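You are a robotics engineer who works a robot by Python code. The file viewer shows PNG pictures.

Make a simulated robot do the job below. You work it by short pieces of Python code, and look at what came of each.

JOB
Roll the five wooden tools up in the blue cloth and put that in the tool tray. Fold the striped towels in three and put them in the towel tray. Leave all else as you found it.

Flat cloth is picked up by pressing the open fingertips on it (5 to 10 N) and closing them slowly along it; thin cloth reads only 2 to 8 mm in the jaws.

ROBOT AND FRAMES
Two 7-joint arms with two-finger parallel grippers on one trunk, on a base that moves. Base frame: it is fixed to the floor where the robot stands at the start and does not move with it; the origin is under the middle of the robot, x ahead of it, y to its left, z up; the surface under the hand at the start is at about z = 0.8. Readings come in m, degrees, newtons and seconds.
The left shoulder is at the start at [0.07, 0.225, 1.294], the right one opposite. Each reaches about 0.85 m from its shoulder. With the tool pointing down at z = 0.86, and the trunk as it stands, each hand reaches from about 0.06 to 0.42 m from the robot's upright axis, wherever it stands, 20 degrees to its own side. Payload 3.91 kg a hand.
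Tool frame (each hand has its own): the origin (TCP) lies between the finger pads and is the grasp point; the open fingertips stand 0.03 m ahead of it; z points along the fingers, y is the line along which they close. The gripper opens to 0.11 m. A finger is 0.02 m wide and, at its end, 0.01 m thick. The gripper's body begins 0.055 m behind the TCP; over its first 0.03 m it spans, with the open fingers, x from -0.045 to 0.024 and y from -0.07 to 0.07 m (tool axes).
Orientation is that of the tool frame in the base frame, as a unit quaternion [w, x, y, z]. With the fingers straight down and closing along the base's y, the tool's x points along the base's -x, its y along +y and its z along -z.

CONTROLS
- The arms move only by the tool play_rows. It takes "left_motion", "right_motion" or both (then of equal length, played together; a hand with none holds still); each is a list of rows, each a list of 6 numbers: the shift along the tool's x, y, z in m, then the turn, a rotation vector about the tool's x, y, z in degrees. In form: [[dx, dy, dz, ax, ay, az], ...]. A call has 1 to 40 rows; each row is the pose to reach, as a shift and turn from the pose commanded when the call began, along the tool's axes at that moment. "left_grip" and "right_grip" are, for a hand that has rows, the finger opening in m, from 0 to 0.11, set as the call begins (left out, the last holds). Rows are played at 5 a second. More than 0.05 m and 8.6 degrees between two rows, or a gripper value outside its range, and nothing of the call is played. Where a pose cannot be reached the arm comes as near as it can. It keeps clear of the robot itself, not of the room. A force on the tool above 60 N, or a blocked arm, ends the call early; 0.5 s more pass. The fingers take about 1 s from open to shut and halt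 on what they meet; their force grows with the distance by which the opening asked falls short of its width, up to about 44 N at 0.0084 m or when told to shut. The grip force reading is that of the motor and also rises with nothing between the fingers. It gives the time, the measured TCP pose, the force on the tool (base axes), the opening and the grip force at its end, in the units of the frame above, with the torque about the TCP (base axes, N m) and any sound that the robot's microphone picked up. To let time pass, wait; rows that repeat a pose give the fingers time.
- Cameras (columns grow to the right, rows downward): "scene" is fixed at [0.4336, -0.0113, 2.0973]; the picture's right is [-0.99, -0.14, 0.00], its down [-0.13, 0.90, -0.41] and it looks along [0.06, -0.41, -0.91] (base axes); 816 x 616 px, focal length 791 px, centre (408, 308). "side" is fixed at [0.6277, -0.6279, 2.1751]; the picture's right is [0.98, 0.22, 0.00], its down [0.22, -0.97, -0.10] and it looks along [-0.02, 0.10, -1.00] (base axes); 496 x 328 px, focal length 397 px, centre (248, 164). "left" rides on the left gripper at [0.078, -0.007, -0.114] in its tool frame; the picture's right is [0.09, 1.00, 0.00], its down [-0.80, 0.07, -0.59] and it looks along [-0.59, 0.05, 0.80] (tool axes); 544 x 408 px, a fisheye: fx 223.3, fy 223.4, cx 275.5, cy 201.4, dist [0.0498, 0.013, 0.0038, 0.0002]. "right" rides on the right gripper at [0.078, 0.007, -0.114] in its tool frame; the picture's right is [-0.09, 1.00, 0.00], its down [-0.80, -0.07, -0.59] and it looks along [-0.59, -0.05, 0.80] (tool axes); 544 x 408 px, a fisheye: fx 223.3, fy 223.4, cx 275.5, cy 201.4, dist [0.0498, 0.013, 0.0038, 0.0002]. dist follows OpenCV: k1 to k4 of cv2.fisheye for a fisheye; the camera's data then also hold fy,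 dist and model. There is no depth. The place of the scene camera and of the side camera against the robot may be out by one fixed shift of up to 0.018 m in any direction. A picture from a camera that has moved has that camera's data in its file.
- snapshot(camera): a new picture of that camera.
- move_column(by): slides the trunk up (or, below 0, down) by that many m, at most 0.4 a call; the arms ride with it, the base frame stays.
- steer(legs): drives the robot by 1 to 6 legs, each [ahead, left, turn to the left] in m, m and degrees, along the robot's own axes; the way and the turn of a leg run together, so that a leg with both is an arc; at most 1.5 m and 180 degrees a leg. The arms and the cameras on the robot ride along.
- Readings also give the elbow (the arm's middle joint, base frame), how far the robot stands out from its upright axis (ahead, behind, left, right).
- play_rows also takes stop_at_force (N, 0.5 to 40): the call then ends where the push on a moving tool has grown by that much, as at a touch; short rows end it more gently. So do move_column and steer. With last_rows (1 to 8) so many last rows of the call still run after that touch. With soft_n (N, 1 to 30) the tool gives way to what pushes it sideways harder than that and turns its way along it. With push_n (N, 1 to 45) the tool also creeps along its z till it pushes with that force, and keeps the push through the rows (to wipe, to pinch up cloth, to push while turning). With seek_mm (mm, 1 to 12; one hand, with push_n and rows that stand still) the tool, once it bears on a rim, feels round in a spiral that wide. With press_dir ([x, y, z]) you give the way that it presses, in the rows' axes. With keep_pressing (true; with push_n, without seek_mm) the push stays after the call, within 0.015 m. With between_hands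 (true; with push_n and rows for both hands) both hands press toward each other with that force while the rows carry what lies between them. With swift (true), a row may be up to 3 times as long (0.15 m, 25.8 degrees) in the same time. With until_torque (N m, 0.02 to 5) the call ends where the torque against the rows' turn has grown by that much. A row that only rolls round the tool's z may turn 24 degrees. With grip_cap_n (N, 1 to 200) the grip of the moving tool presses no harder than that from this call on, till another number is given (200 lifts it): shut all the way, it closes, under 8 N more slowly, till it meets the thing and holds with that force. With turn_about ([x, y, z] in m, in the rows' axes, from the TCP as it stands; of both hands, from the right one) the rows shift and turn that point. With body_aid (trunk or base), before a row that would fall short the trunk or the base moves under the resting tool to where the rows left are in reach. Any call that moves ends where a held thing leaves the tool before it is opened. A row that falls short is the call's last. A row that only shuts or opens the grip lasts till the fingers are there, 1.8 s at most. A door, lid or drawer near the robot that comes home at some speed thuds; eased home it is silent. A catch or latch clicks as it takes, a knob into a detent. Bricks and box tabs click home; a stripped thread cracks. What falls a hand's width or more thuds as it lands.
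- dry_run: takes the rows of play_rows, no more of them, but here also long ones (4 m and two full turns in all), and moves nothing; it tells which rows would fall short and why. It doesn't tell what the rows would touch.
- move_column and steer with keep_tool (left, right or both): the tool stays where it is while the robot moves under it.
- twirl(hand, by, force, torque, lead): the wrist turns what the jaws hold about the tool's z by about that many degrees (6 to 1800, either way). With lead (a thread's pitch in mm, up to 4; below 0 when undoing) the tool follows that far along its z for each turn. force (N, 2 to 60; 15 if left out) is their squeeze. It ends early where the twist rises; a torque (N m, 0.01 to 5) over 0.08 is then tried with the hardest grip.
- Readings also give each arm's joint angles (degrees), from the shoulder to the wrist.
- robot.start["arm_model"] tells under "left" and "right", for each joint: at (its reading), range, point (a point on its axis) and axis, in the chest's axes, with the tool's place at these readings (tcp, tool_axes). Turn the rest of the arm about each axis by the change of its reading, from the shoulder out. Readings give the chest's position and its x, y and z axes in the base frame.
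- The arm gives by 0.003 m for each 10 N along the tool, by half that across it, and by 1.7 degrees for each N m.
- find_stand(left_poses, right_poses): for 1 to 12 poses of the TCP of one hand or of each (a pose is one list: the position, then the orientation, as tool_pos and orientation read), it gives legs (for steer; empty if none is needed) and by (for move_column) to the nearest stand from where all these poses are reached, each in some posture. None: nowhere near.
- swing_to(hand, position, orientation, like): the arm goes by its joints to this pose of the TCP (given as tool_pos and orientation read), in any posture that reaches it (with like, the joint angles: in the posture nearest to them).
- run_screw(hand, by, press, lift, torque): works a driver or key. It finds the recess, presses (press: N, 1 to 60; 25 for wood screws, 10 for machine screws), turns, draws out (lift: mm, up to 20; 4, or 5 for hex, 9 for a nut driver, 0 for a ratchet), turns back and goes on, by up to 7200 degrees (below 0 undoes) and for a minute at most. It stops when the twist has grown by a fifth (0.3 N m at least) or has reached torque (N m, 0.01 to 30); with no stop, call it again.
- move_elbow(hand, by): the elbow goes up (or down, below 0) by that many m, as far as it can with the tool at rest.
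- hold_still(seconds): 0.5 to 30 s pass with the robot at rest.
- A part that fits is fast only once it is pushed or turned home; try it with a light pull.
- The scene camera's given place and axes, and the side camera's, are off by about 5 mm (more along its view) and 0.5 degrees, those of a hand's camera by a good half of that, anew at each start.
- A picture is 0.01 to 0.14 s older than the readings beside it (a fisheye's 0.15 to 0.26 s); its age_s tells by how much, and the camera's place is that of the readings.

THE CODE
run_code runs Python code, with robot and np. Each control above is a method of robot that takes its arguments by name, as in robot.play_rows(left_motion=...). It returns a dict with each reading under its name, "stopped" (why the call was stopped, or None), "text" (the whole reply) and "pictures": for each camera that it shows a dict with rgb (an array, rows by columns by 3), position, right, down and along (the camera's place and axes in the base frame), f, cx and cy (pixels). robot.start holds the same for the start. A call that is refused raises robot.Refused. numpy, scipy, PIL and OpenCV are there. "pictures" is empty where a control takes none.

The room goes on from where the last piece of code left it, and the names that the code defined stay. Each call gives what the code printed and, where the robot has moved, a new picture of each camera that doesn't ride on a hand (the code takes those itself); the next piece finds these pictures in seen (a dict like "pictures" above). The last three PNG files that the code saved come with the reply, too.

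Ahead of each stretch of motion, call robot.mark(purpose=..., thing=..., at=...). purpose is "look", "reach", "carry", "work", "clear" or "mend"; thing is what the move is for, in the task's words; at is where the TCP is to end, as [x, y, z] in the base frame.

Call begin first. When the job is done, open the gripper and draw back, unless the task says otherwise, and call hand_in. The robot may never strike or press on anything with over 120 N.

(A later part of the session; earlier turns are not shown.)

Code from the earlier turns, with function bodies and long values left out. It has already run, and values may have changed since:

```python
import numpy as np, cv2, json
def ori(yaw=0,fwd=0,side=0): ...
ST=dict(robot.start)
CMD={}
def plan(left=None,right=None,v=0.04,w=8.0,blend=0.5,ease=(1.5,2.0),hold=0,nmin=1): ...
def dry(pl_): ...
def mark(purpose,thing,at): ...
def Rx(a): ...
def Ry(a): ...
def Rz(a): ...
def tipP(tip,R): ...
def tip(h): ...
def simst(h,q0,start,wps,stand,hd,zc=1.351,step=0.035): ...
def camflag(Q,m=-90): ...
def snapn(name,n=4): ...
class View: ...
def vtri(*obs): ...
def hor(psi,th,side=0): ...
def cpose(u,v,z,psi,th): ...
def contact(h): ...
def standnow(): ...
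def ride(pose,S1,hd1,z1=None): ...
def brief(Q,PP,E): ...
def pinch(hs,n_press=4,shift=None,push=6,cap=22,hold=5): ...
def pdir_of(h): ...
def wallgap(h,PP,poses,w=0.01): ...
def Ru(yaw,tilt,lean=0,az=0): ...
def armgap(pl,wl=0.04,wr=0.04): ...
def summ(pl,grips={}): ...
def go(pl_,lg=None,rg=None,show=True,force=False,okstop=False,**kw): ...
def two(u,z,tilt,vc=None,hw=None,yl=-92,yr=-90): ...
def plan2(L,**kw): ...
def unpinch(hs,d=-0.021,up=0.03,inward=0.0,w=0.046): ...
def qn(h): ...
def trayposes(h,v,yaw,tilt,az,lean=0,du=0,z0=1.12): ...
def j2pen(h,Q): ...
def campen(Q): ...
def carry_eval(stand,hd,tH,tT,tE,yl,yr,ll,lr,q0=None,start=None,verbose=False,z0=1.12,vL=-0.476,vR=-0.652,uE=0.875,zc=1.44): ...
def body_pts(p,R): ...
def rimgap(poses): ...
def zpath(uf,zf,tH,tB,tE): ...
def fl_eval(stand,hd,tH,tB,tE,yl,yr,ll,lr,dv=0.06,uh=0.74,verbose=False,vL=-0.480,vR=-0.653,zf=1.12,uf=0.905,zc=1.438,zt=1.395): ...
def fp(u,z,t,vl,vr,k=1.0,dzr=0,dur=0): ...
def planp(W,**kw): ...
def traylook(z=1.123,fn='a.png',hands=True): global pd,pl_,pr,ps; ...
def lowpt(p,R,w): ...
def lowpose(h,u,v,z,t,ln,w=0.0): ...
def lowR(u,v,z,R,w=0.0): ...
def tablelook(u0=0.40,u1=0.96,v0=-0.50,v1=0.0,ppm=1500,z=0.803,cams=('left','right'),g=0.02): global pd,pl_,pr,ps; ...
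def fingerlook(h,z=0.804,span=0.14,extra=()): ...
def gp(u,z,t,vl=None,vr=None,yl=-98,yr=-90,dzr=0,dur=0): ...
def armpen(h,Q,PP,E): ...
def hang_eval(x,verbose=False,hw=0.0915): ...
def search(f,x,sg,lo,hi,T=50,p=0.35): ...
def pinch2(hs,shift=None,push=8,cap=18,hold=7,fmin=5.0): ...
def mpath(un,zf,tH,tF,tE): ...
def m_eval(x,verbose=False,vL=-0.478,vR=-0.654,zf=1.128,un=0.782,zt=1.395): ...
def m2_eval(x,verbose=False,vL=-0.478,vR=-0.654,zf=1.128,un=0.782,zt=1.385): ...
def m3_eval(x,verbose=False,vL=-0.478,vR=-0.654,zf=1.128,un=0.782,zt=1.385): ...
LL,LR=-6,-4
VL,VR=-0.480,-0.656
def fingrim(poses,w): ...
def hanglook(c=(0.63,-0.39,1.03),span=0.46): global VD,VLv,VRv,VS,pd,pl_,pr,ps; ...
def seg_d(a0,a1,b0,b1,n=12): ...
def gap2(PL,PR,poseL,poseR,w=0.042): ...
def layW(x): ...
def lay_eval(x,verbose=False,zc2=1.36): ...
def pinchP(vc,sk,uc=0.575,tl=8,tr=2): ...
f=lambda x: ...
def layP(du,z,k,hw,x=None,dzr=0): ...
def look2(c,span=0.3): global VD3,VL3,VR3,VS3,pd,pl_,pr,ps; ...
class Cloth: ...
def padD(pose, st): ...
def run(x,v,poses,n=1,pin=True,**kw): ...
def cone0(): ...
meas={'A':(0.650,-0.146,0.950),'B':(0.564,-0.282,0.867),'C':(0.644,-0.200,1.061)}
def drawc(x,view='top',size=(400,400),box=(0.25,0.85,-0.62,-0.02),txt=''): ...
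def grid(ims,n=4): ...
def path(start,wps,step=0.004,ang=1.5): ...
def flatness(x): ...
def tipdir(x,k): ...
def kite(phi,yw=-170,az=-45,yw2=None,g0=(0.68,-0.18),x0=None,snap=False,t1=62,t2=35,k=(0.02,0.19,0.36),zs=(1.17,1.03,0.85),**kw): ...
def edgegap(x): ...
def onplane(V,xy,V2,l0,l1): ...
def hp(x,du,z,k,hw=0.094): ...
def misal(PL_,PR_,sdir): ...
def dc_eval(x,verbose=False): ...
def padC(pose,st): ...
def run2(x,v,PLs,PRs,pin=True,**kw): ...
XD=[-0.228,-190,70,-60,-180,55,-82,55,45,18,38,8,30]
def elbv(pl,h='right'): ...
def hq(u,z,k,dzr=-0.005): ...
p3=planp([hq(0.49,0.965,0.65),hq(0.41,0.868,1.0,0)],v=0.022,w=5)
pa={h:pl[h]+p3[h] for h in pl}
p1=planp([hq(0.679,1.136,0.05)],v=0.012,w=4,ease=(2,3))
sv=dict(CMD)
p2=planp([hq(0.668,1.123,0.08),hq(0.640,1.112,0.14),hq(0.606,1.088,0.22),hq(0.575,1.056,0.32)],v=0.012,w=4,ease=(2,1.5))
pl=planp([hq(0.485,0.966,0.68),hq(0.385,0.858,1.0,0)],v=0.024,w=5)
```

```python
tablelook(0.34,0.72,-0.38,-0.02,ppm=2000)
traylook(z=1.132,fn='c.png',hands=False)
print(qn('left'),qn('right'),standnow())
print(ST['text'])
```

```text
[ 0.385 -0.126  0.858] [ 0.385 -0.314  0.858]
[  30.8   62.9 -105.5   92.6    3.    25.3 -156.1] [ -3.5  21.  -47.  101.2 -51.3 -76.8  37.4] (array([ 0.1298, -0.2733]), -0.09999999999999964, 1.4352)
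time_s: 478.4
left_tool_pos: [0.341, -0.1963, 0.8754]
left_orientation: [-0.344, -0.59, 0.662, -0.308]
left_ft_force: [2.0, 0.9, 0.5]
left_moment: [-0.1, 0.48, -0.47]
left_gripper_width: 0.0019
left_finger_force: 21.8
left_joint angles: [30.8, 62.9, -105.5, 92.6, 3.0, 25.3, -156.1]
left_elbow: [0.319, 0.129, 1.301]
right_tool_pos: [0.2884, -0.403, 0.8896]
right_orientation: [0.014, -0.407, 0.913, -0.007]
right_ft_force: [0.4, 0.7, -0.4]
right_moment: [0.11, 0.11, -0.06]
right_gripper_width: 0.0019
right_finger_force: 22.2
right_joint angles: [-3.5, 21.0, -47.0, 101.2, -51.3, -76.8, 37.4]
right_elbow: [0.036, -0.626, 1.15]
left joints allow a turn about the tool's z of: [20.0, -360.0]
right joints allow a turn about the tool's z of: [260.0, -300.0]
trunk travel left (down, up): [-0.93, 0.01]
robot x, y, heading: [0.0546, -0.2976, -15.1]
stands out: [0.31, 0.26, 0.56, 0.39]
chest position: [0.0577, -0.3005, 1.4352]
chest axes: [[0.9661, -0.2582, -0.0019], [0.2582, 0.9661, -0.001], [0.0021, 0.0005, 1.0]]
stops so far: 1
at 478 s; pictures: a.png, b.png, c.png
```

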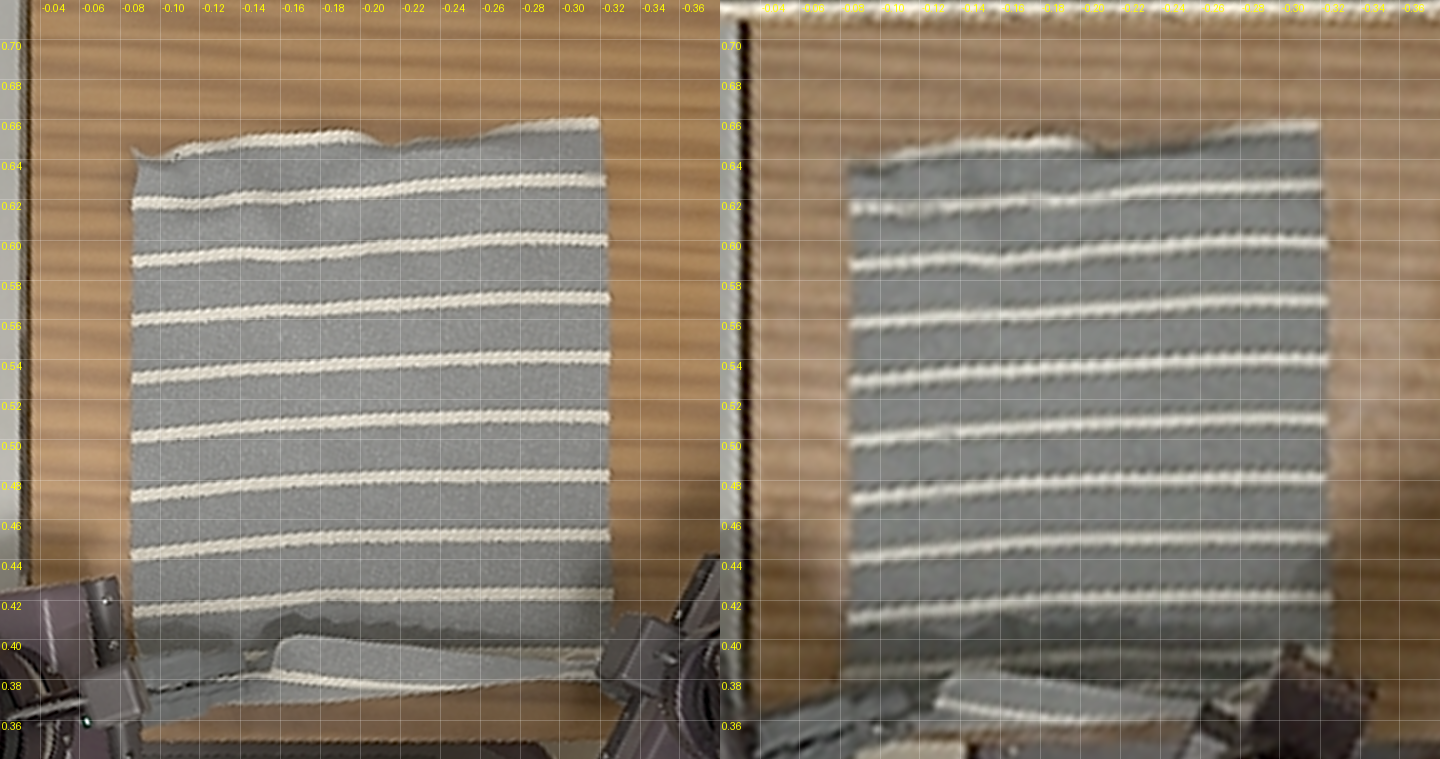

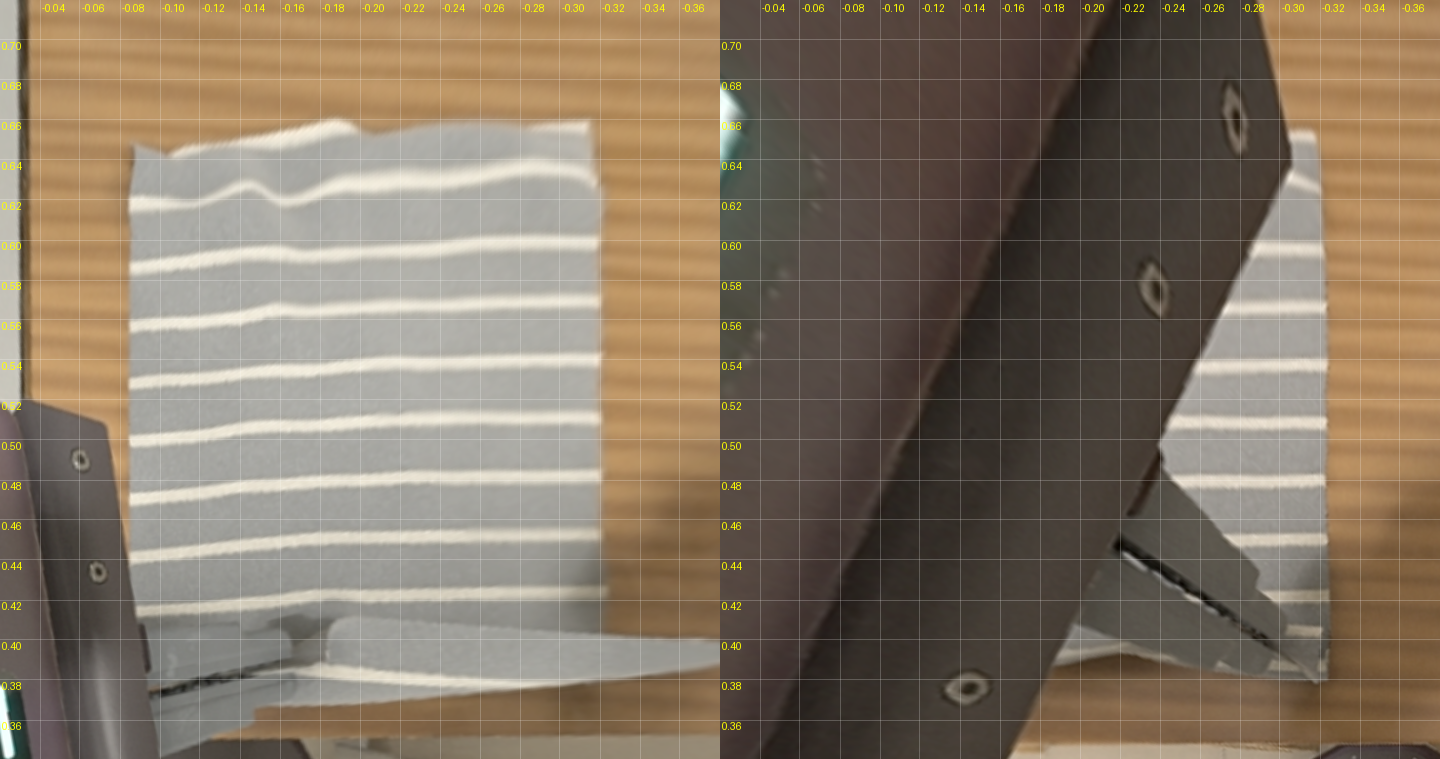

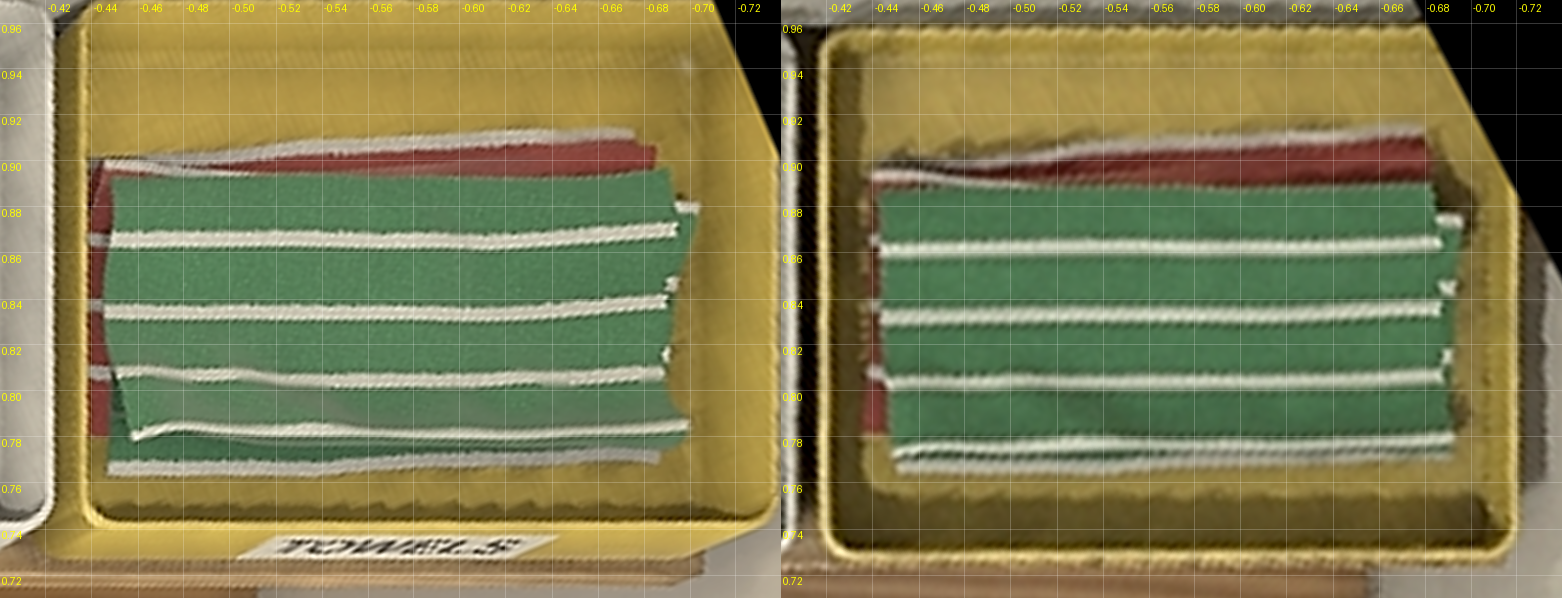

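```python
print(LL,LR,VL,VR)
for h in('left','right'): print(h,CMD[h][0].round(3),CMD[h][1].round(2).T)
hanglook(c=(0.385,-0.21,0.83),span=0.34)
```

```text
-6 -4 -0.48 -0.656
left [ 0.382 -0.102  0.875] [[ 0.08 -0.57  0.82]
 [-0.99 -0.14  0.  ]
 [ 0.11 -0.81 -0.57]]
right [ 0.384 -0.314  0.888] [[-0.45 -0.89 -0.02]
 [-0.89  0.45 -0.02]
 [ 0.03  0.01 -1.  ]]
at 478 s; pictures: a.png, b.png
```

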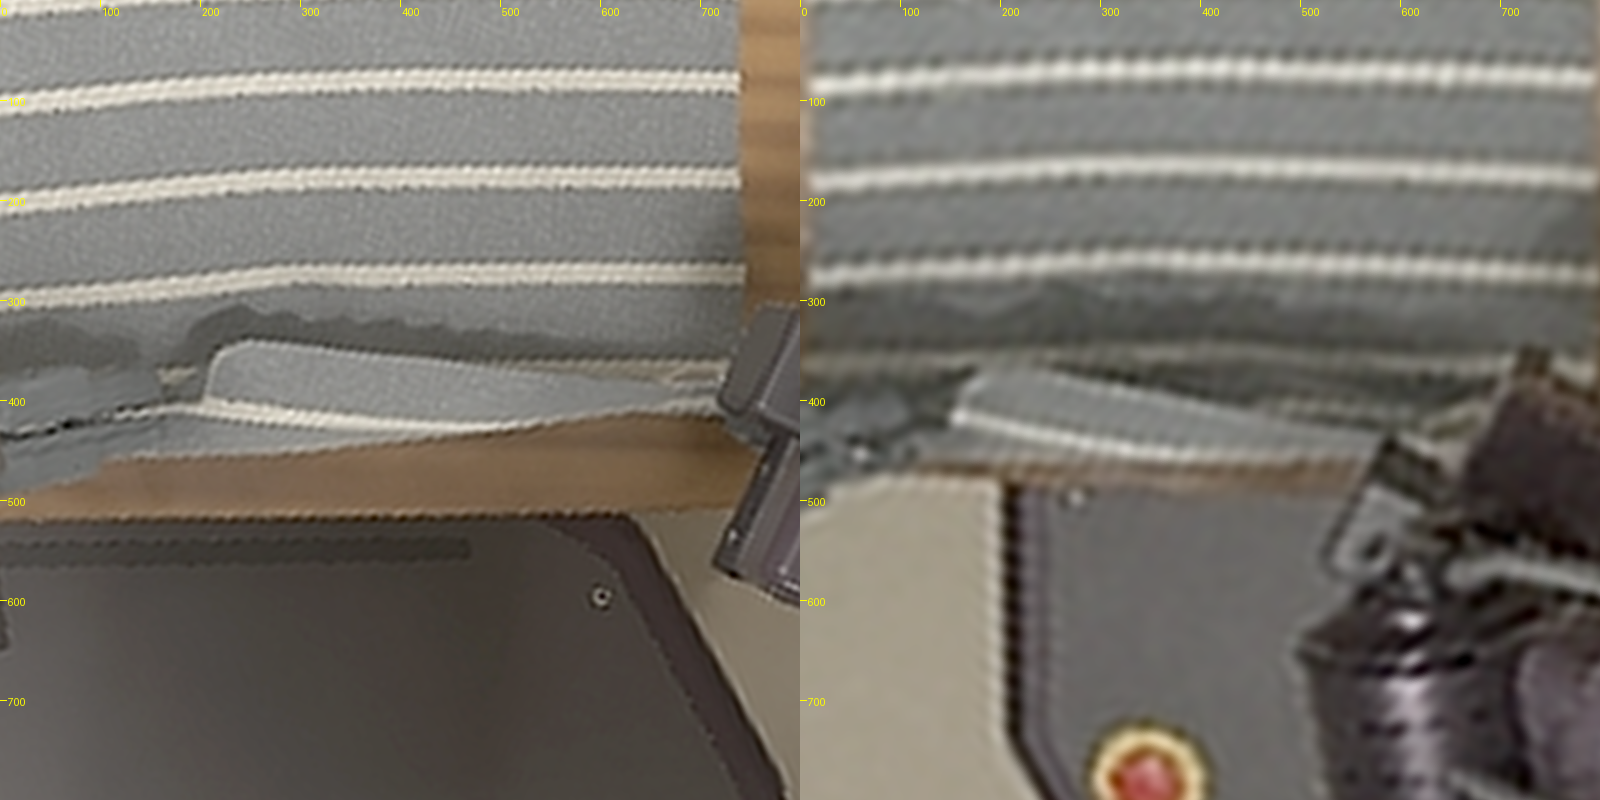

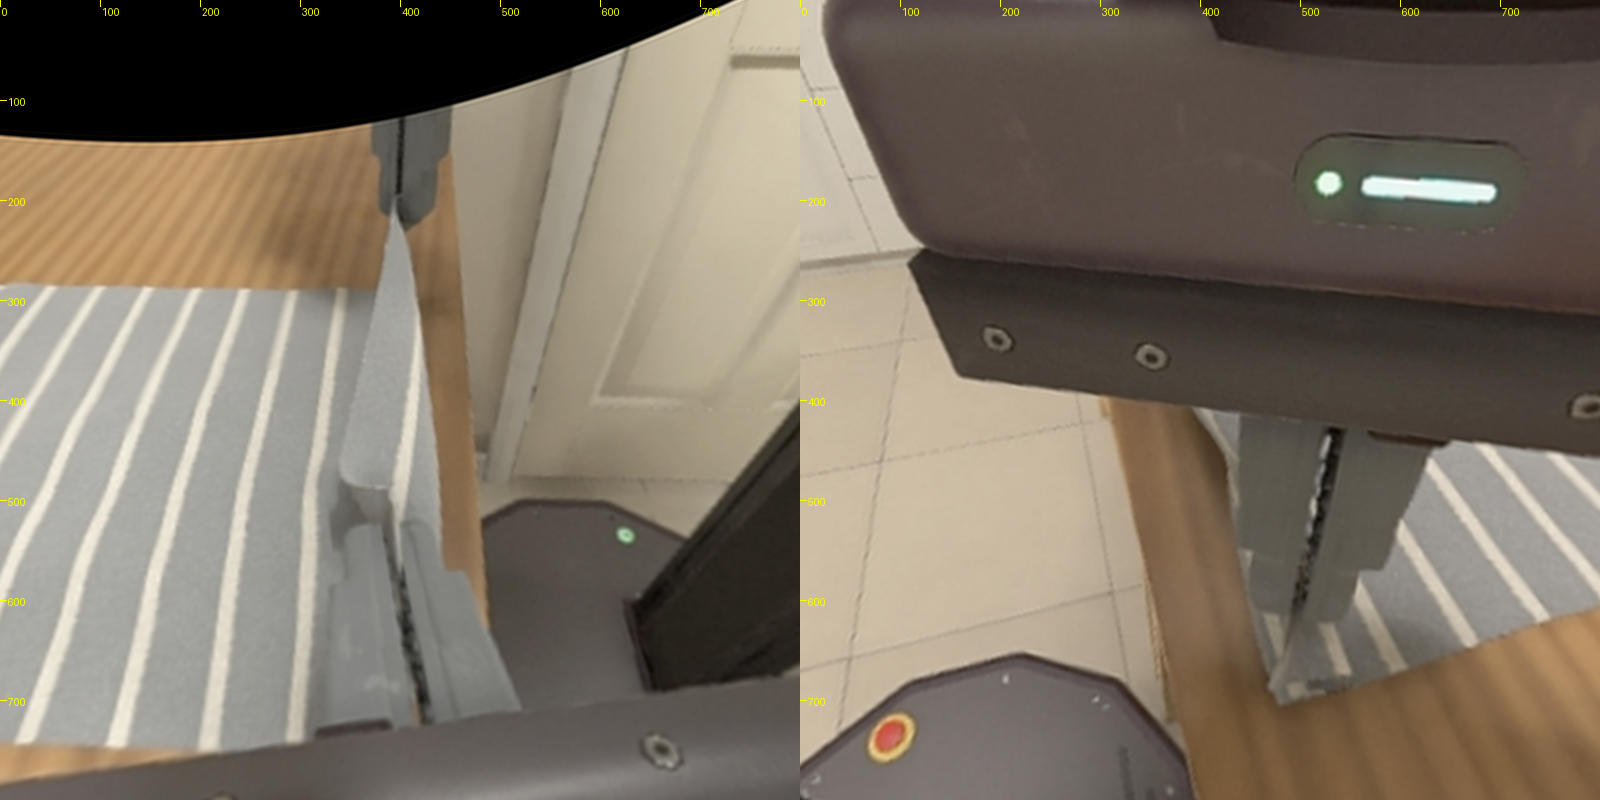

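```python
s0,h0,zc0=standnow()
PL,PR=(0.531,-0.116),(0.541,-0.292)
relL=tipP((0.348,-0.126,0.832),CMD['left'][1]); relR=tipP((0.348,-0.314,0.832),CMD['right'][1])
def rest_eval(h,q,verbose=False,stand=(0.11,-0.331),hd=-5,vc=-0.35):
    sg=1 if h=='left' else -1; P=PL if h=='left' else PR; ln=LL if h=='left' else LR; vt=VL if h=='left' else VR
    st=tipP((P[0],P[1],0.802),Ru(-90,0)); v0=P[1]; vv=vc+sg*0.088
    lift=[tipP((0.58,v0*0.8+vv*0.2,0.99),Ru(-90,20,ln*0.3)),tipP((0.64,v0*0.4+vv*0.6,1.19),Ru(-90,48,ln*0.7)),tipP((0.693,vv,1.385),Ru(-90,80,ln)),tipP((0.735,vv,1.385),Ru(-90,76,ln))]
    Q0,PP0,E0=simst(h,q,st,lift,s0,h0,zc0,step=0.05)
    hov=ride(lift[-1],stand,hd,zc0)
    W=[tipP((u,vt,z+0.005),Ru(-90,t,ln)) for u,z,t in [(0.779,1.338,66),(0.9,1.23,50),(0.868,1.228,49),(0.843,1.221,46),(0.811,1.192,40),(0.789,1.154,33),(0.762,1.183,37),(0.70,1.235,60)]]
    Q,PP,E=simst(h,Q0[-1],hov,W,stand,hd,zc0,step=0.04)
    e0=ride((PP0[-1,3],np.eye(3)),stand,hd,zc0)[0]
    if verbose: print(h,'hov',(hov[0]+hov[1][:,2]*.03).round(3),'elb',e0.round(3),'\n  lift',brief(Q0,PP0,E0),'\n  tray',brief(Q,PP,E),'J4<%.0f'%max(Q[:,3].max(),Q0[:,3].max()))
    return armpen(h,Q0,PP0,E0)+armpen(h,Q,PP,E)+300*max(0,-0.625-e0[1])
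def turnL(x):
    u1,v1,z1,y1,t1,a1,u2,v2,z2,y2,t2,a2=x
    R0=CMD['left'][1]
    return [relL,(relL[0]-R0[:,2]*0.04+[0,0,0.005],R0),tipP((u1,v1,z1),Rz(a1)@Ry(-t1)@Rz(-a1)@Ru(y1,0)),tipP((u2,v2,z2),Rz(a2)@Ry(-t2)@Rz(-a2)@Ru(y2,0)),tipP((PL[0],PL[1],0.83),Ru(-90,0))]
x0=[0.42,-0.08,0.91,-215,35,-70,0.50,-0.09,0.88,-150,15,-30]
Q,PP,E=simst('left',qn('left'),CMD['left'],turnL(x0),s0,h0,zc0); print(brief(Q,PP,E)); print(Q[::3].round(0))
print(rest_eval('left',Q[-1],True))
WR=[relR,tipP((0.36,-0.314,0.88),CMD['right'][1]),tipP((0.43,-0.31,0.90),Ru(10,3)),tipP((0.50,-0.30,0.88),Ru(-50,3)),tipP((PR[0],PR[1],0.83),Ru(-90,0))]
Q,PP,E=simst('right',qn('right'),CMD['right'],WR,s0,h0,zc0); print(brief(Q,PP,E)); print(Q[::3].round(0))
print(rest_eval('right',Q[-1],True))
```

```text
[ 33.  33. -68.  78. -63. -40.  26.] J2>33 J6>-41 |J5|<63 J4>78 ev 0.10 sh 0.122
[[  27.   60. -107.   90.    7.   25. -158.]
 [  29.   72. -104.  102.    3.   17. -145.]
 [  33.   76.  -99.  112.   -7.    1. -120.]
 [  35.   73.  -95.  114.  -12.  -13.  -94.]
 [  36.   66.  -91.  113.  -19.  -27.  -67.]
 [  37.   57.  -85.  107.  -36.  -37.  -36.]
 [  36.   47.  -79.   98.  -48.  -40.   -8.]
 [  34.   38.  -72.   86.  -59.  -41.   15.]]
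left hov [ 0.714 -0.371  1.385] elb [ 0.464 -0.038  1.566] 
  lift [ 118.   22. -105.  114.  -68.  -54.   84.] J2>19 J6>-59 |J5|<84 J4>85 ev 0.03 sh 0.132 
  tray [ 101.   -4. -105.   87.  -74.  -48.   93.] J2>-16 J6>-50 |J5|<74 J4>29 ev -0.24 sh 0.101 J4<125
12.534549974741845
[  3.  -4. -31.  74.   9. -79. 112.] J2>-4 J6>-87 |J5|<53 J4>74 ev -0.62 sh 0.137
[[ -0.  27. -58. 101. -42. -71.  39.]
 [-11.  18. -40. 107. -50. -82.  46.]
 [-12.  14. -35. 106. -41. -85.  56.]
 [-10.  11. -34. 103. -30. -87.  68.]
 [ -7.   8. -35.  99. -19. -86.  81.]
 [ -4.   5. -35.  93.  -7. -85.  94.]
 [  1.  -0. -33.  82.   3. -81. 105.]]
right hov [ 0.699 -0.547  1.385] elb [ 0.298 -0.747  1.244] 
  lift [ 34.  38. -36. 128.  16. -77. 125.] J2>-0 J6>-90 |J5|<22 J4>81 ev -0.72 sh 0.144 
  tray [ 10.  -7.  17. 120. -26. -69.  96.] J2>-7 J6>-86 |J5|<26 J4>71 ev -0.68 sh 0.099 J4<137
86.00376569911839
at 478 s; pictures: none, as the robot has not moved
```

```python
def tiltR(y,tf,ts): return ori(y,tf,ts)
def turnR(x):
    u1,v1,z1,y1,f1,s1,u2,v2,z2,y2,f2,s2=x
    return [relR,tipP((0.358,-0.314,0.875),CMD['right'][1]),tipP((u1,v1,z1),tiltR(y1,f1,s1)),tipP((u2,v2,z2),tiltR(y2,f2,s2)),tipP((PR[0],PR[1],0.83),Ru(-90,0))]
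def liftW(h,y):
    ua,va,ta,ub,vb,tb,uc,vc,tc,la,lb,lc=y[:12]; sg=1 if h=='left' else -1
    o=0 if h=='right' else None
    if h=='left': la,lb,lc=y[12:15]
    return [tipP((ua,va+sg*0.088,0.99),Ru(-90,ta,la)),tipP((ub,vb+sg*0.088,1.19),Ru(-90,tb,lb)),tipP((uc,vc+sg*0.088,1.385),Ru(-90,tc,lc))]
TRAYW=[(0.779,1.338,66),(0.9,1.23,50),(0.868,1.228,49),(0.843,1.221,46),(0.811,1.192,40),(0.789,1.154,33),(0.762,1.183,37),(0.70,1.235,60)]
def rest2(h,q,y,verbose=False,stand=(0.11,-0.331),hd=-5):
    P=PL if h=='left' else PR; ln=LL if h=='left' else LR; vt=VL if h=='left' else VR
    st=tipP((P[0],P[1],0.802),Ru(-90,0)); lift=liftW(h,y)
    Q0,PP0,E0=simst(h,q,st,lift,s0,h0,zc0,step=0.05)
    hov=ride(lift[-1],stand,hd,zc0)
    W=[tipP((0.735,vt,1.385),Ru(-90,76,ln))]+[tipP((u,vt,z+0.005),Ru(-90,t,ln)) for u,z,t in TRAYW]
    Q,PP,E=simst(h,Q0[-1],hov,W,stand,hd,zc0,step=0.05)
    e0=ride((PP0[-1,3],np.eye(3)),stand,hd,zc0)[0]
    if verbose: print(h,'hov',(hov[0]+hov[1][:,2]*.03).round(3),'elb',e0.round(3),'\n  lift',brief(Q0,PP0,E0),'\n  tray',brief(Q,PP,E),'J4<%.0f'%max(Q[:,3].max(),Q0[:,3].max()))
    return armpen(h,Q0,PP0,E0)+armpen(h,Q,PP,E)+300*max(0,-0.625-e0[1])
def fR(z,verbose=False):
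    W=turnR(z[:12]); Q,PP,E=simst('right',qn('right'),CMD['right'],W,s0,h0,zc0,step=0.05)
    if verbose: print('turn',brief(Q,PP,E))
    L=sum(np.linalg.norm(a[0]-b[0]) for a,b in zip(W[:-1],W[1:]))
    return armpen('right',Q,PP,E)+rest2('right',Q[-1],z[12:],verbose)+10*L
zR=[0.43,-0.31,0.90,10,3,0,0.50,-0.30,0.88,-50,3,0, 0.58,-0.22,20,0.64,-0.26,48,0.70,-0.30,80,0,-2,-4]
lo=[0.38,-0.40,0.86,-30,-20,-30,0.42,-0.40,0.85,-90,-20,-30, 0.53,-0.30,0,0.58,-0.38,20,0.66,-0.42,60,-25,-25,-20]
hi=[0.55,-0.25,0.96,50,30,30,0.60,-0.24,0.96,0,30,30, 0.62,-0.15,40,0.66,-0.12,70,0.74,-0.12,85,25,25,20]
sg=[.02,.02,.02,10,8,8,.02,.02,.02,10,8,8,.02,.03,8,.02,.03,8,.02,.04,5,8,8,8]
print(fR(np.array(zR),True))
zR=search(fR,zR,sg,lo,hi,T=50,p=0.25); print(fR(zR,True))
```

```text
turn [  3.  -5. -31.  74.  10. -79. 111.] J2>-5 J6>-87 |J5|<50 J4>74 ev -0.59 sh 0.137
right hov [ 0.668 -0.494  1.385] elb [ 0.336 -0.793  1.363] 
  lift [ 67.  50. -75. 132.  15. -85. 155.] J2>-1 J6>-92 |J5|<24 J4>80 ev -0.71 sh 0.144 
  tray [ 10.   9.  13. 119. -41. -64. 124.] J2>4 J6>-83 |J5|<47 J4>74 ev -0.78 sh 0.111 J4<133
128.79970580971283
631 6.38 [  0.449  -0.314   0.885  37.281  14.437  -5.186   0.498  -0.294   0.9   -80.78   24.857   3.016   0.576  -0.233  28.027   0.66   -0.254  58.769
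   0.733  -0.12   74.978 -15.456 -19.999  20.   ]
turn [  3.  -5. -31.  74.  11. -79. 110.] J2>-5 J6>-80 |J5|<44 J4>74 ev -0.61 sh 0.137
right hov [ 0.717 -0.317  1.385] elb [ 0.356 -0.603  1.209] 
  lift [ 38.   8. -45. 114.  13. -68. 117.] J2>2 J6>-108 |J5|<37 J4>79 ev -0.62 sh 0.152 
  tray [ 10.  -4.  17. 120. -29. -68. 100.] J2>-4 J6>-84 |J5|<29 J4>73 ev -0.62 sh 0.110 J4<123
6.381594913744082
at 478 s; pictures: none, as the robot has not moved
```

```python
def turnL2(x):
    u1,v1,z1,y1,f1,s1,u2,v2,z2,y2,f2,s2=x
    R0=CMD['left'][1]
    return [relL,(relL[0]-R0[:,2]*0.04+[0,0,0.005],R0),tipP((u1,v1,z1),tiltR(y1,f1,s1)),tipP((u2,v2,z2),tiltR(y2,f2,s2)),tipP((PL[0],PL[1],0.83),Ru(-90,0))]
def fL(z,y,verbose=False):
    W=turnL2(z[:12]); Q,PP,E=simst('left',qn('left'),CMD['left'],W,s0,h0,zc0,step=0.05)
    if verbose: print('turnL',brief(Q,PP,E))
    L=sum(np.linalg.norm(a[0]-b[0]) for a,b in zip(W[:-1],W[1:]))
    yy=np.concatenate([y,z[12:15]])
    return armpen('left',Q,PP,E)+rest2('left',Q[-1],yy,verbose)+10*L
def fR2(z,verbose=False):
    y=z[12:]
    return fR(z,verbose)+10*(abs(y[1]+0.204)+abs(y[4]+0.204)+abs(y[7]+0.204))+0.03*np.abs(y[9:12]+4).sum()
zR=search(fR2,zR,sg,lo,hi,T=35,p=0.2); print(fR2(zR,True))
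zL=[0.42,-0.08,0.91,-215,15,-25,0.50,-0.09,0.88,-150,12,-8,-2,-4,-6]
loL=[0.36,-0.14,0.87,-260,-30,-50,0.42,-0.14,0.85,-200,-30,-30,-20,-20,-20]; hiL=[0.55,0.02,1.0,-170,45,20,0.62,0.0,1.0,-100,45,30,20,20,20]
sgL=[.02,.02,.02,10,8,8,.02,.02,.02,10,8,8,6,6,6]
print(fL(np.array(zL),zR[12:],True))
zL=search(lambda z:fL(z,zR[12:]),zL,sgL,loL,hiL,T=35,p=0.3); print(fL(zL,zR[12:],True))
```

```text
473 6.78 [  0.424  -0.297   0.881  30.431  10.267   1.666   0.503  -0.294   0.855 -68.157   8.961  -1.318   0.541  -0.208  19.62    0.66   -0.189  57.197
   0.74   -0.177  75.625  -3.211  -2.534  19.142]
turn [  3.  -6. -31.  73.  16. -78. 105.] J2>-6 J6>-78 |J5|<46 J4>73 ev -0.61 sh 0.137
right hov [ 0.719 -0.375  1.385] elb [ 0.32  -0.597  1.182] 
  lift [ 29.   7. -31. 119.   2. -66. 114.] J2>-1 J6>-93 |J5|<36 J4>81 ev -0.62 sh 0.154 
  tray [ 10.  -3.  17. 119. -30. -68. 102.] J2>-3 J6>-84 |J5|<30 J4>73 ev -0.62 sh 0.110 J4<123
6.780189581277938
turnL [ 33.  33. -67.  78. -63. -41.  25.] J2>33 J6>-41 |J5|<63 J4>78 ev 0.10 sh 0.122
left hov [ 0.734 -0.199  1.385] elb [0.36  0.136 1.363] 
  lift [ 57.  62. -45. 128. -41. -52.  16.] J2>37 J6>-60 |J5|<70 J4>87 ev 0.12 sh 0.142 
  tray [ 62.   5. -67.  92. -52. -84.  32.] J2>-7 J6>-85 |J5|<61 J4>45 ev -0.19 sh 0.109 J4<133
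6.514980204856843
465 5.6 [   0.409   -0.101    0.87  -170.       1.082  -47.431    0.427   -0.101    0.857 -149.742   -7.863  -30.     -11.282    2.632    0.768]
turnL [ 40.  34. -78.  79. -61. -35.  31.] J2>34 J6>-35 |J5|<61 J4>79 ev 0.10 sh 0.121
left hov [ 0.734 -0.199  1.385] elb [0.389 0.119 1.378] 
  lift [ 67.  58. -54. 126. -53. -62.  29.] J2>40 J6>-69 |J5|<57 J4>88 ev 0.13 sh 0.143 
  tray [ 68.   2. -70.  88. -72. -80.  54.] J2>-6 J6>-84 |J5|<72 J4>42 ev -0.19 sh 0.109 J4<131
5.596131249743858
at 478 s; pictures: none, as the robot has not moved
```

```python
xR=[0.425,-0.30,0.89,25,10,0,0.50,-0.294,0.868,-62,9,0]
for vc,lc in((-0.204,0),(-0.18,0),(-0.18,8),(-0.15,0),(-0.15,8),(-0.12,4)):
    y=[0.55,-0.204,20,0.65,(-0.204+vc)/2,55,0.735,vc,76,0,lc/2,lc]
    print('vc',vc,'lc',lc, round(fR(np.array(xR+y),True),2))
zL0=[0.42,-0.085,0.905,-215,15,-25,0.50,-0.095,0.875,-150,12,-8,-2,-4,-6]
print(fL(np.array(zL0),np.array([0.55,-0.204,20,0.65,-0.19,55,0.735,-0.17,76,0,2,4]),True))
pl1=plan(left=[tipP((0.362,-0.126,0.850),CMD['left'][1]),relL],right=[tipP((0.362,-0.314,0.850),CMD['right'][1]),relR],v=0.014)
summ(pl1,{'left':0.03,'right':0.03}); print(dry(pl1))
```

```text
turn [  3.  -5. -31.  73.  15. -78. 107.] J2>-5 J6>-80 |J5|<47 J4>73 ev -0.60 sh 0.137
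right hov [ 0.711 -0.401  1.385] elb [ 0.404 -0.706  1.332] 
  lift [ 66.  28. -74. 117.  29. -87. 137.] J2>-1 J6>-90 |J5|<33 J4>81 ev -0.64 sh 0.152 
  tray [ 10.  -6.  17. 120. -28. -68.  98.] J2>-6 J6>-84 |J5|<28 J4>72 ev -0.73 sh 0.111 J4<124
vc -0.204 lc 0 63.19
turn [  3.  -5. -31.  73.  15. -78. 107.] J2>-5 J6>-80 |J5|<47 J4>73 ev -0.60 sh 0.137
right hov [ 0.713 -0.377  1.385] elb [ 0.418 -0.689  1.343] 
  lift [ 69.  25. -77. 114.  29. -88. 139.] J2>-1 J6>-91 |J5|<33 J4>81 ev -0.62 sh 0.152 
  tray [ 10.  -5.  17. 120. -29. -68. 100.] J2>-5 J6>-84 |J5|<29 J4>74 ev -0.72 sh 0.109 J4<123
vc -0.18 lc 0 53.81
turn [  3.  -5. -31.  73.  15. -78. 107.] J2>-5 J6>-80 |J5|<47 J4>73 ev -0.60 sh 0.137
right hov [ 0.713 -0.377  1.385] elb [ 0.386 -0.683  1.276] 
  lift [ 53.  24. -62. 117.  28. -78. 126.] J2>-1 J6>-88 |J5|<34 J4>81 ev -0.63 sh 0.152 
  tray [ 10.  -4.  17. 120. -29. -68. 100.] J2>-4 J6>-84 |J5|<29 J4>73 ev -0.69 sh 0.110 J4<124
vc -0.18 lc 8 44.83
turn [  3.  -5. -31.  73.  15. -78. 107.] J2>-5 J6>-80 |J5|<47 J4>73 ev -0.60 sh 0.137
right hov [ 0.716 -0.347  1.385] elb [ 0.432 -0.664  1.353] 
  lift [ 72.  20. -80. 110.  29. -90. 142.] J2>-1 J6>-93 |J5|<34 J4>81 ev -0.61 sh 0.152 
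  tray [ 10.  -4.  17. 120. -29. -68. 101.] J2>-4 J6>-86 |J5|<29 J4>72 ev -0.72 sh 0.111 J4<123
vc -0.15 lc 0 46.27
turn [  3.  -5. -31.  73.  15. -78. 107.] J2>-5 J6>-80 |J5|<47 J4>73 ev -0.60 sh 0.137
right hov [ 0.716 -0.347  1.385] elb [ 0.406 -0.669  1.297] 
  lift [ 59.  21. -68. 114.  29. -80. 130.] J2>-1 J6>-88 |J5|<34 J4>81 ev -0.62 sh 0.152 
  tray [ 10.  -4.  17. 119. -30. -68. 102.] J2>-4 J6>-84 |J5|<30 J4>72 ev -0.69 sh 0.111 J4<123
vc -0.15 lc 8 38.75
turn [  3.  -5. -31.  73.  15. -78. 107.] J2>-5 J6>-80 |J5|<47 J4>73 ev -0.60 sh 0.137
right hov [ 0.719 -0.318  1.385] elb [ 0.434 -0.646  1.339] 
  lift [ 70.  16. -78. 108.  29. -86. 139.] J2>-1 J6>-91 |J5|<34 J4>81 ev -0.60 sh 0.152 
  tray [ 10.  -3.  17. 119. -31. -68. 103.] J2>-3 J6>-84 |J5|<31 J4>75 ev -0.71 sh 0.111 J4<123
vc -0.12 lc 4 36.49
turnL [ 32.  32. -66.  78. -63. -41.  25.] J2>32 J6>-41 |J5|<63 J4>78 ev 0.10 sh 0.122
left hov [ 0.729 -0.192  1.385] elb [0.35  0.141 1.362] 
  lift [ 54.  64. -42. 129. -40. -52.  15.] J2>37 J6>-60 |J5|<69 J4>87 ev 0.12 sh 0.141 
  tray [ 62.   5. -67.  92. -50. -85.  29.] J2>-7 J6>-85 |J5|<59 J4>49 ev -0.18 sh 0.111 J4<134
6.3565046072162525
 check left 5 rows {'shelf': 0.314, 'wall': 0.649, 'back': 0.518, 'body_z': 0.044, 'tip_z': 0.024, 'err': 0.0} q_end [  26.   60. -107.   88.    7.   26. -158.]
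 check right 5 rows {'shelf': 0.277, 'wall': 0.051, 'back': 0.499, 'body_z': 0.115, 'tip_z': 0.031, 'err': 0.0} q_end [  1.  27. -60. 100. -39. -70.  38.]
     left minJ2 60 (J1 26) minJ6 25 |J5| 7 |J3| 107 J4 88-92 J7 -158..-156 elbv 0.202 
     right minJ2 22 (J1 -3) minJ6 -75 |J5| 50 |J3| 60 J4 100-101 J7 37..38 elbv -0.619 
     gap (np.float64(0.141), 0)
every row is in reach
at 478 s; pictures: scene, side
```

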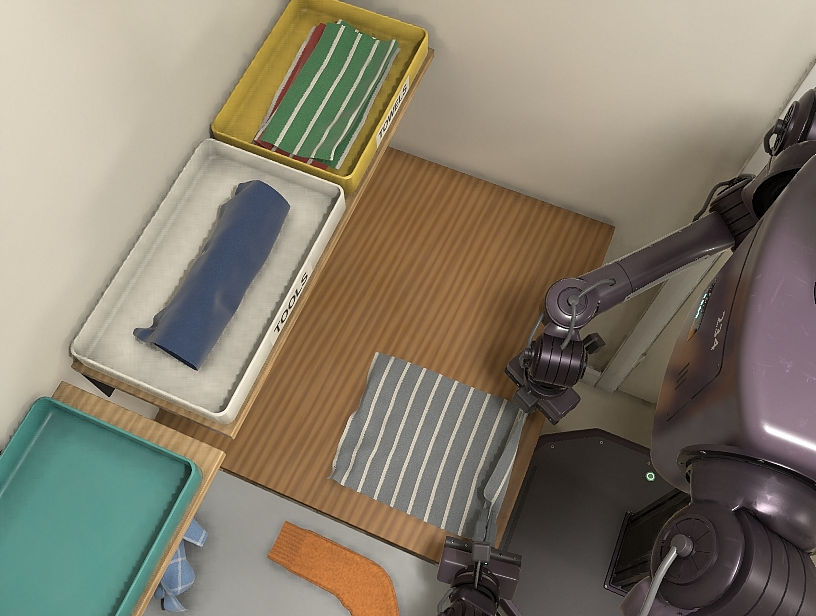

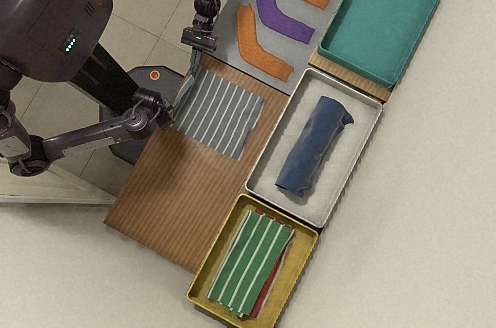

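```python
mark('work','grey striped towel',relL[0])
go(pl1,show=False)
R0L,R0R=CMD['left'][1],CMD['right'][1]
bl=(relL[0]-R0L[:,2]*0.04+[0,0,0.008],R0L); br=tipP((0.352,-0.314,0.872),R0R)
pl2=plan(left=[bl],right=[br],v=0.016)
for h in pl2: pl2[h]=[CMD[h]]*3+pl2[h]
mark('clear','grey striped towel',bl[0])
go(pl2,lg=0.042,rg=0.042)
tablelook(0.28,0.72,-0.38,-0.02,ppm=1800)
```

```text
l p [ 0.3392 -0.0692  0.8807] z [ 0.12 -0.81 -0.57] y [-0.99 -0.15  0.  ] F [ 1.6  1.  -0.1] w 0.042 gf 0.0 q [  28   68 -107   95    6   28 -159] elb [0.25 0.22 1.32]
r p [ 0.3501 -0.3148  0.9032] z [ 0.03  0.   -1.  ] y [-0.89  0.45 -0.03] F [-0.3  0.7 -1.1] w 0.0418 gf 0.1 q [ -7  23 -49 107 -50 -79  38] elb [ 0.18 -0.61  1.16]
t 483.2 chest [ 0.133 -0.275  1.435]
   left joints allow a turn about the tool's z of : [20.0, -360.0]
   right joints allow a turn about the tool's z of : [270.0, -300.0]
   stops so far : 1
[ 0.3434 -0.0936  0.8629] [ 0.352 -0.314  0.872]
at 483 s; pictures: scene, side, a.png, b.png
```

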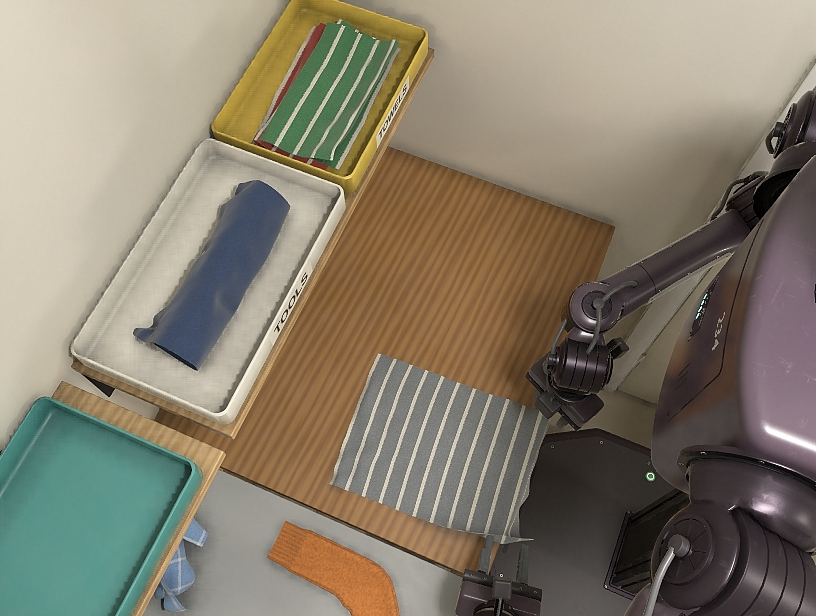

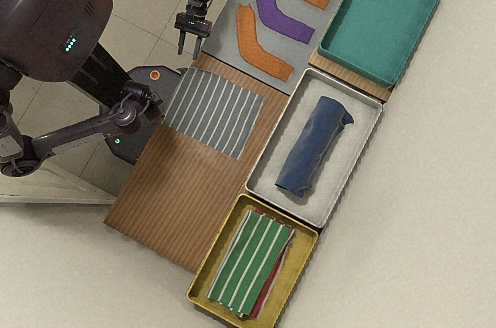

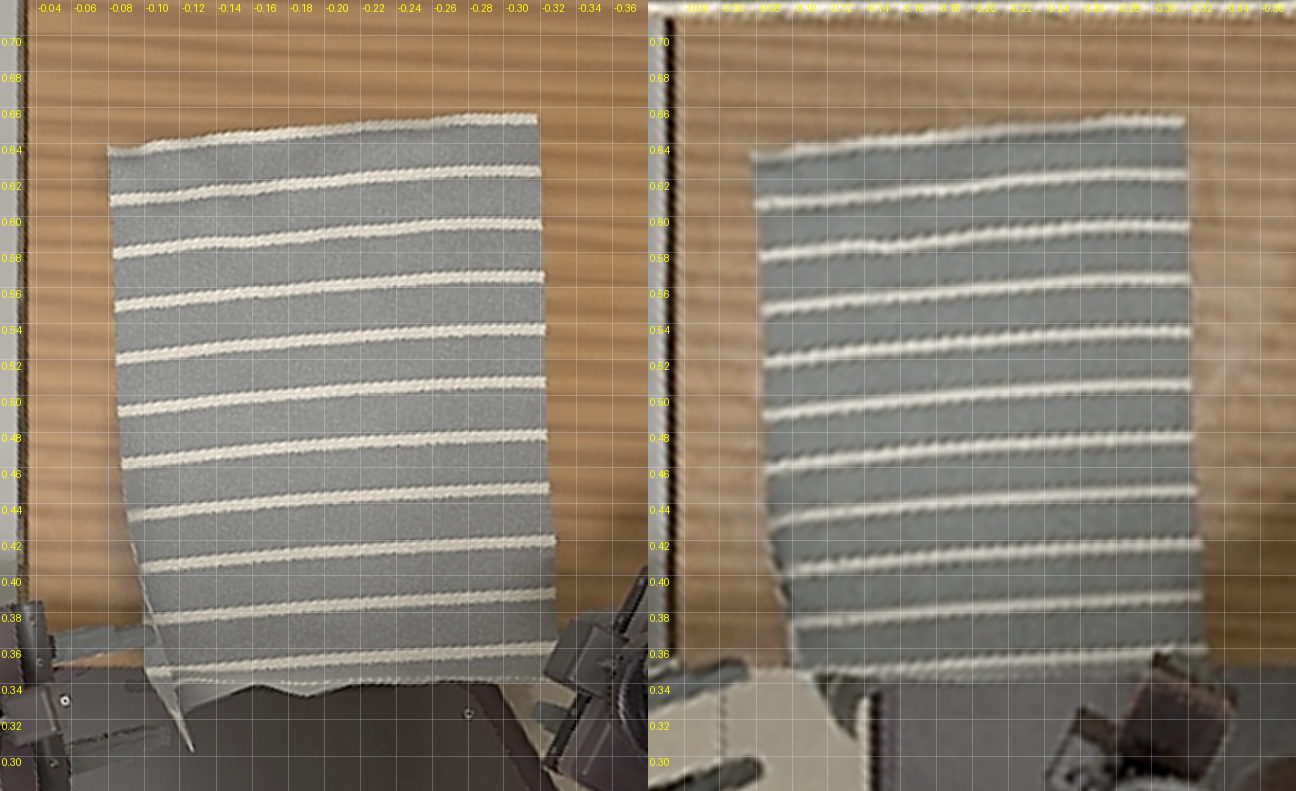

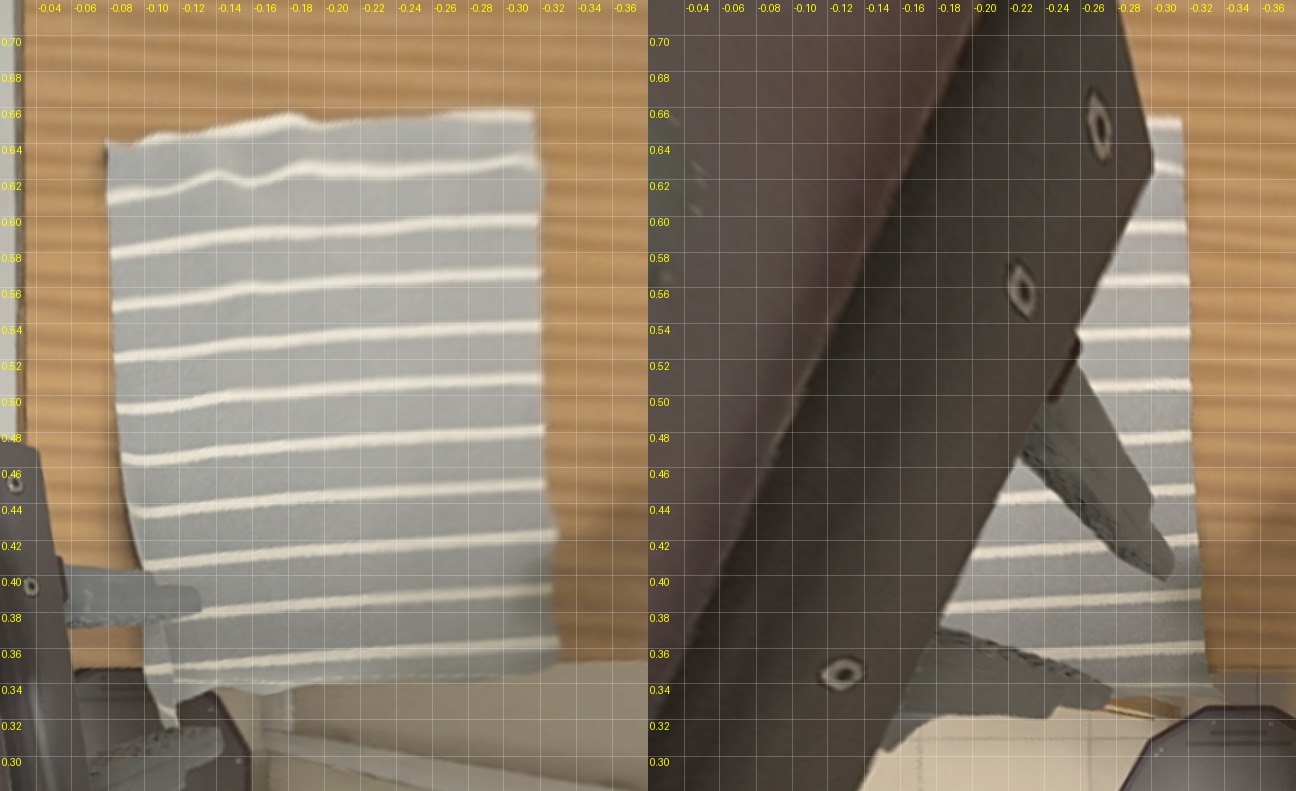

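```python
PL,PR=(0.524,-0.115),(0.5365,-0.291)
s0,h0,zc0=standnow()
WL=[tipP((0.375,-0.085,0.895),tiltR(-245,10,-45)),tipP((0.43,-0.085,0.905),tiltR(-205,15,-25)),tipP((0.495,-0.10,0.875),tiltR(-140,10,-8)),tipP((PL[0],PL[1],0.835),Ru(-88,0)),tipP((PL[0],PL[1],0.818),Ru(-86,0))]
WR=[tipP((0.385,-0.315,0.885),tiltR(48,6,0)),tipP((0.44,-0.31,0.89),tiltR(12,10,0)),tipP((0.505,-0.297,0.868),tiltR(-50,8,0)),tipP((PR[0],PR[1],0.835),Ru(-87,0)),tipP((PR[0],PR[1],0.818),Ru(-89,0))]
pl3=plan(left=WL,right=WR,v=0.03,w=8)
summ(pl3,{'left':0.042,'right':0.042}); print(len(pl3['left'])); print(dry(pl3))
```

```text
check left 25 rows {'shelf': 0.129, 'wall': 0.556, 'back': 0.361, 'body_z': 0.08, 'tip_z': 0.018, 'err': 0.0} q_end [ 33.  33. -69.  77. -60. -40.  28.]
 check right 25 rows {'shelf': 0.142, 'wall': 0.063, 'back': 0.35, 'body_z': 0.103, 'tip_z': 0.018, 'err': 0.0} q_end [  3.  -6. -30.  71.  15. -76. 105.]
     left minJ2 33 (J1 33) minJ6 -40 |J5| 62 |J3| 106 J4 77-116 J7 -156..29 elbv 0.098 
     right minJ2 -6 (J1 3) minJ6 -80 |J5| 48 |J3| 49 J4 71-108 J7 39..105 elbv -0.607 
     gap (np.float64(0.029), 23)
25
every row is in reach
at 483 s; pictures: scene, side
```

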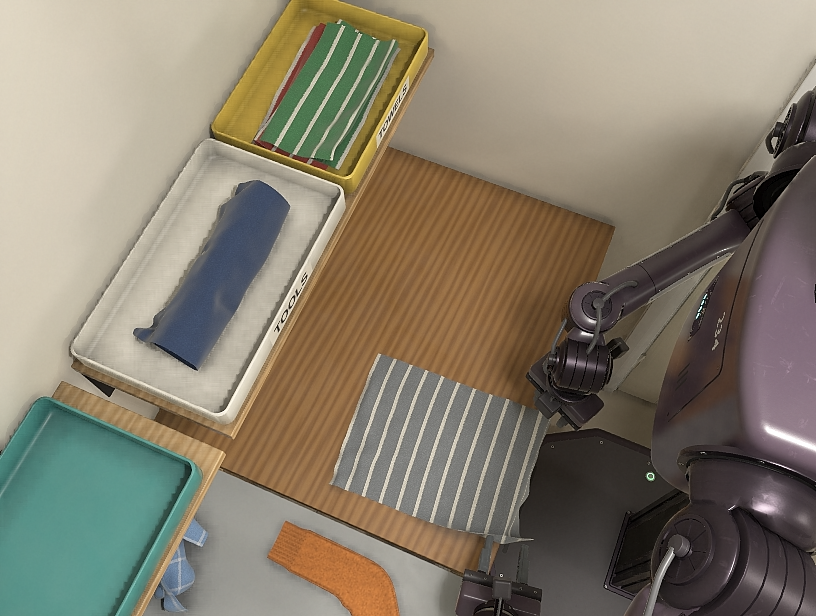

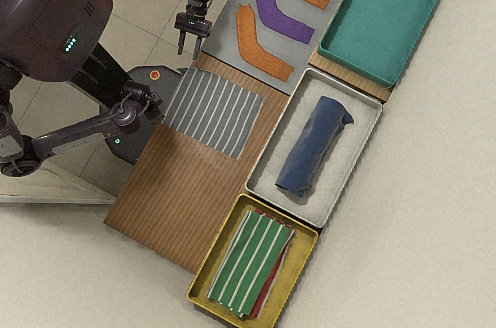

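```python
mark('reach','grey striped towel',(PL[0],PL[1],0.832))
go(pl3,lg=0.042,rg=0.042)
fingerlook('left',span=0.16).save('a.png'); fingerlook('right',span=0.16).save('b.png')
print(tip('left'),tip('right'),meas('left')[0]-CMD['left'][0],meas('right')[0]-CMD['right'][0])
```

```text
l p [ 0.5231 -0.1135  0.8492] z [ 0. -0. -1.] y [1.   0.07 0.  ] F [-0.5  1.8  1.7] w 0.042 gf 0.1 q [ 33  34 -70  79 -60 -39  29] elb [0.35 0.1  1.22]
r p [ 0.535  -0.2912  0.8482] z [ 0.  0. -1.] y [1.   0.02 0.  ] F [ 0.1  0.3 -0.2] w 0.0418 gf 0.2 q [  3  -6 -32  72  14 -77 107] elb [ 0.23 -0.46  1.14]
t 488.6 chest [ 0.135 -0.275  1.435]
   left joints allow a turn about the tool's z of : [240.0, -280.0]
   right joints allow a turn about the tool's z of : [20.0, -360.0]
   stops so far : 1
[ 0.524 -0.115  0.818] [ 0.5365 -0.291   0.818 ] [-0.0009  0.0015  0.0012] [-0.0015 -0.0002  0.0002]
at 489 s; pictures: scene, side, a.png, b.png
```

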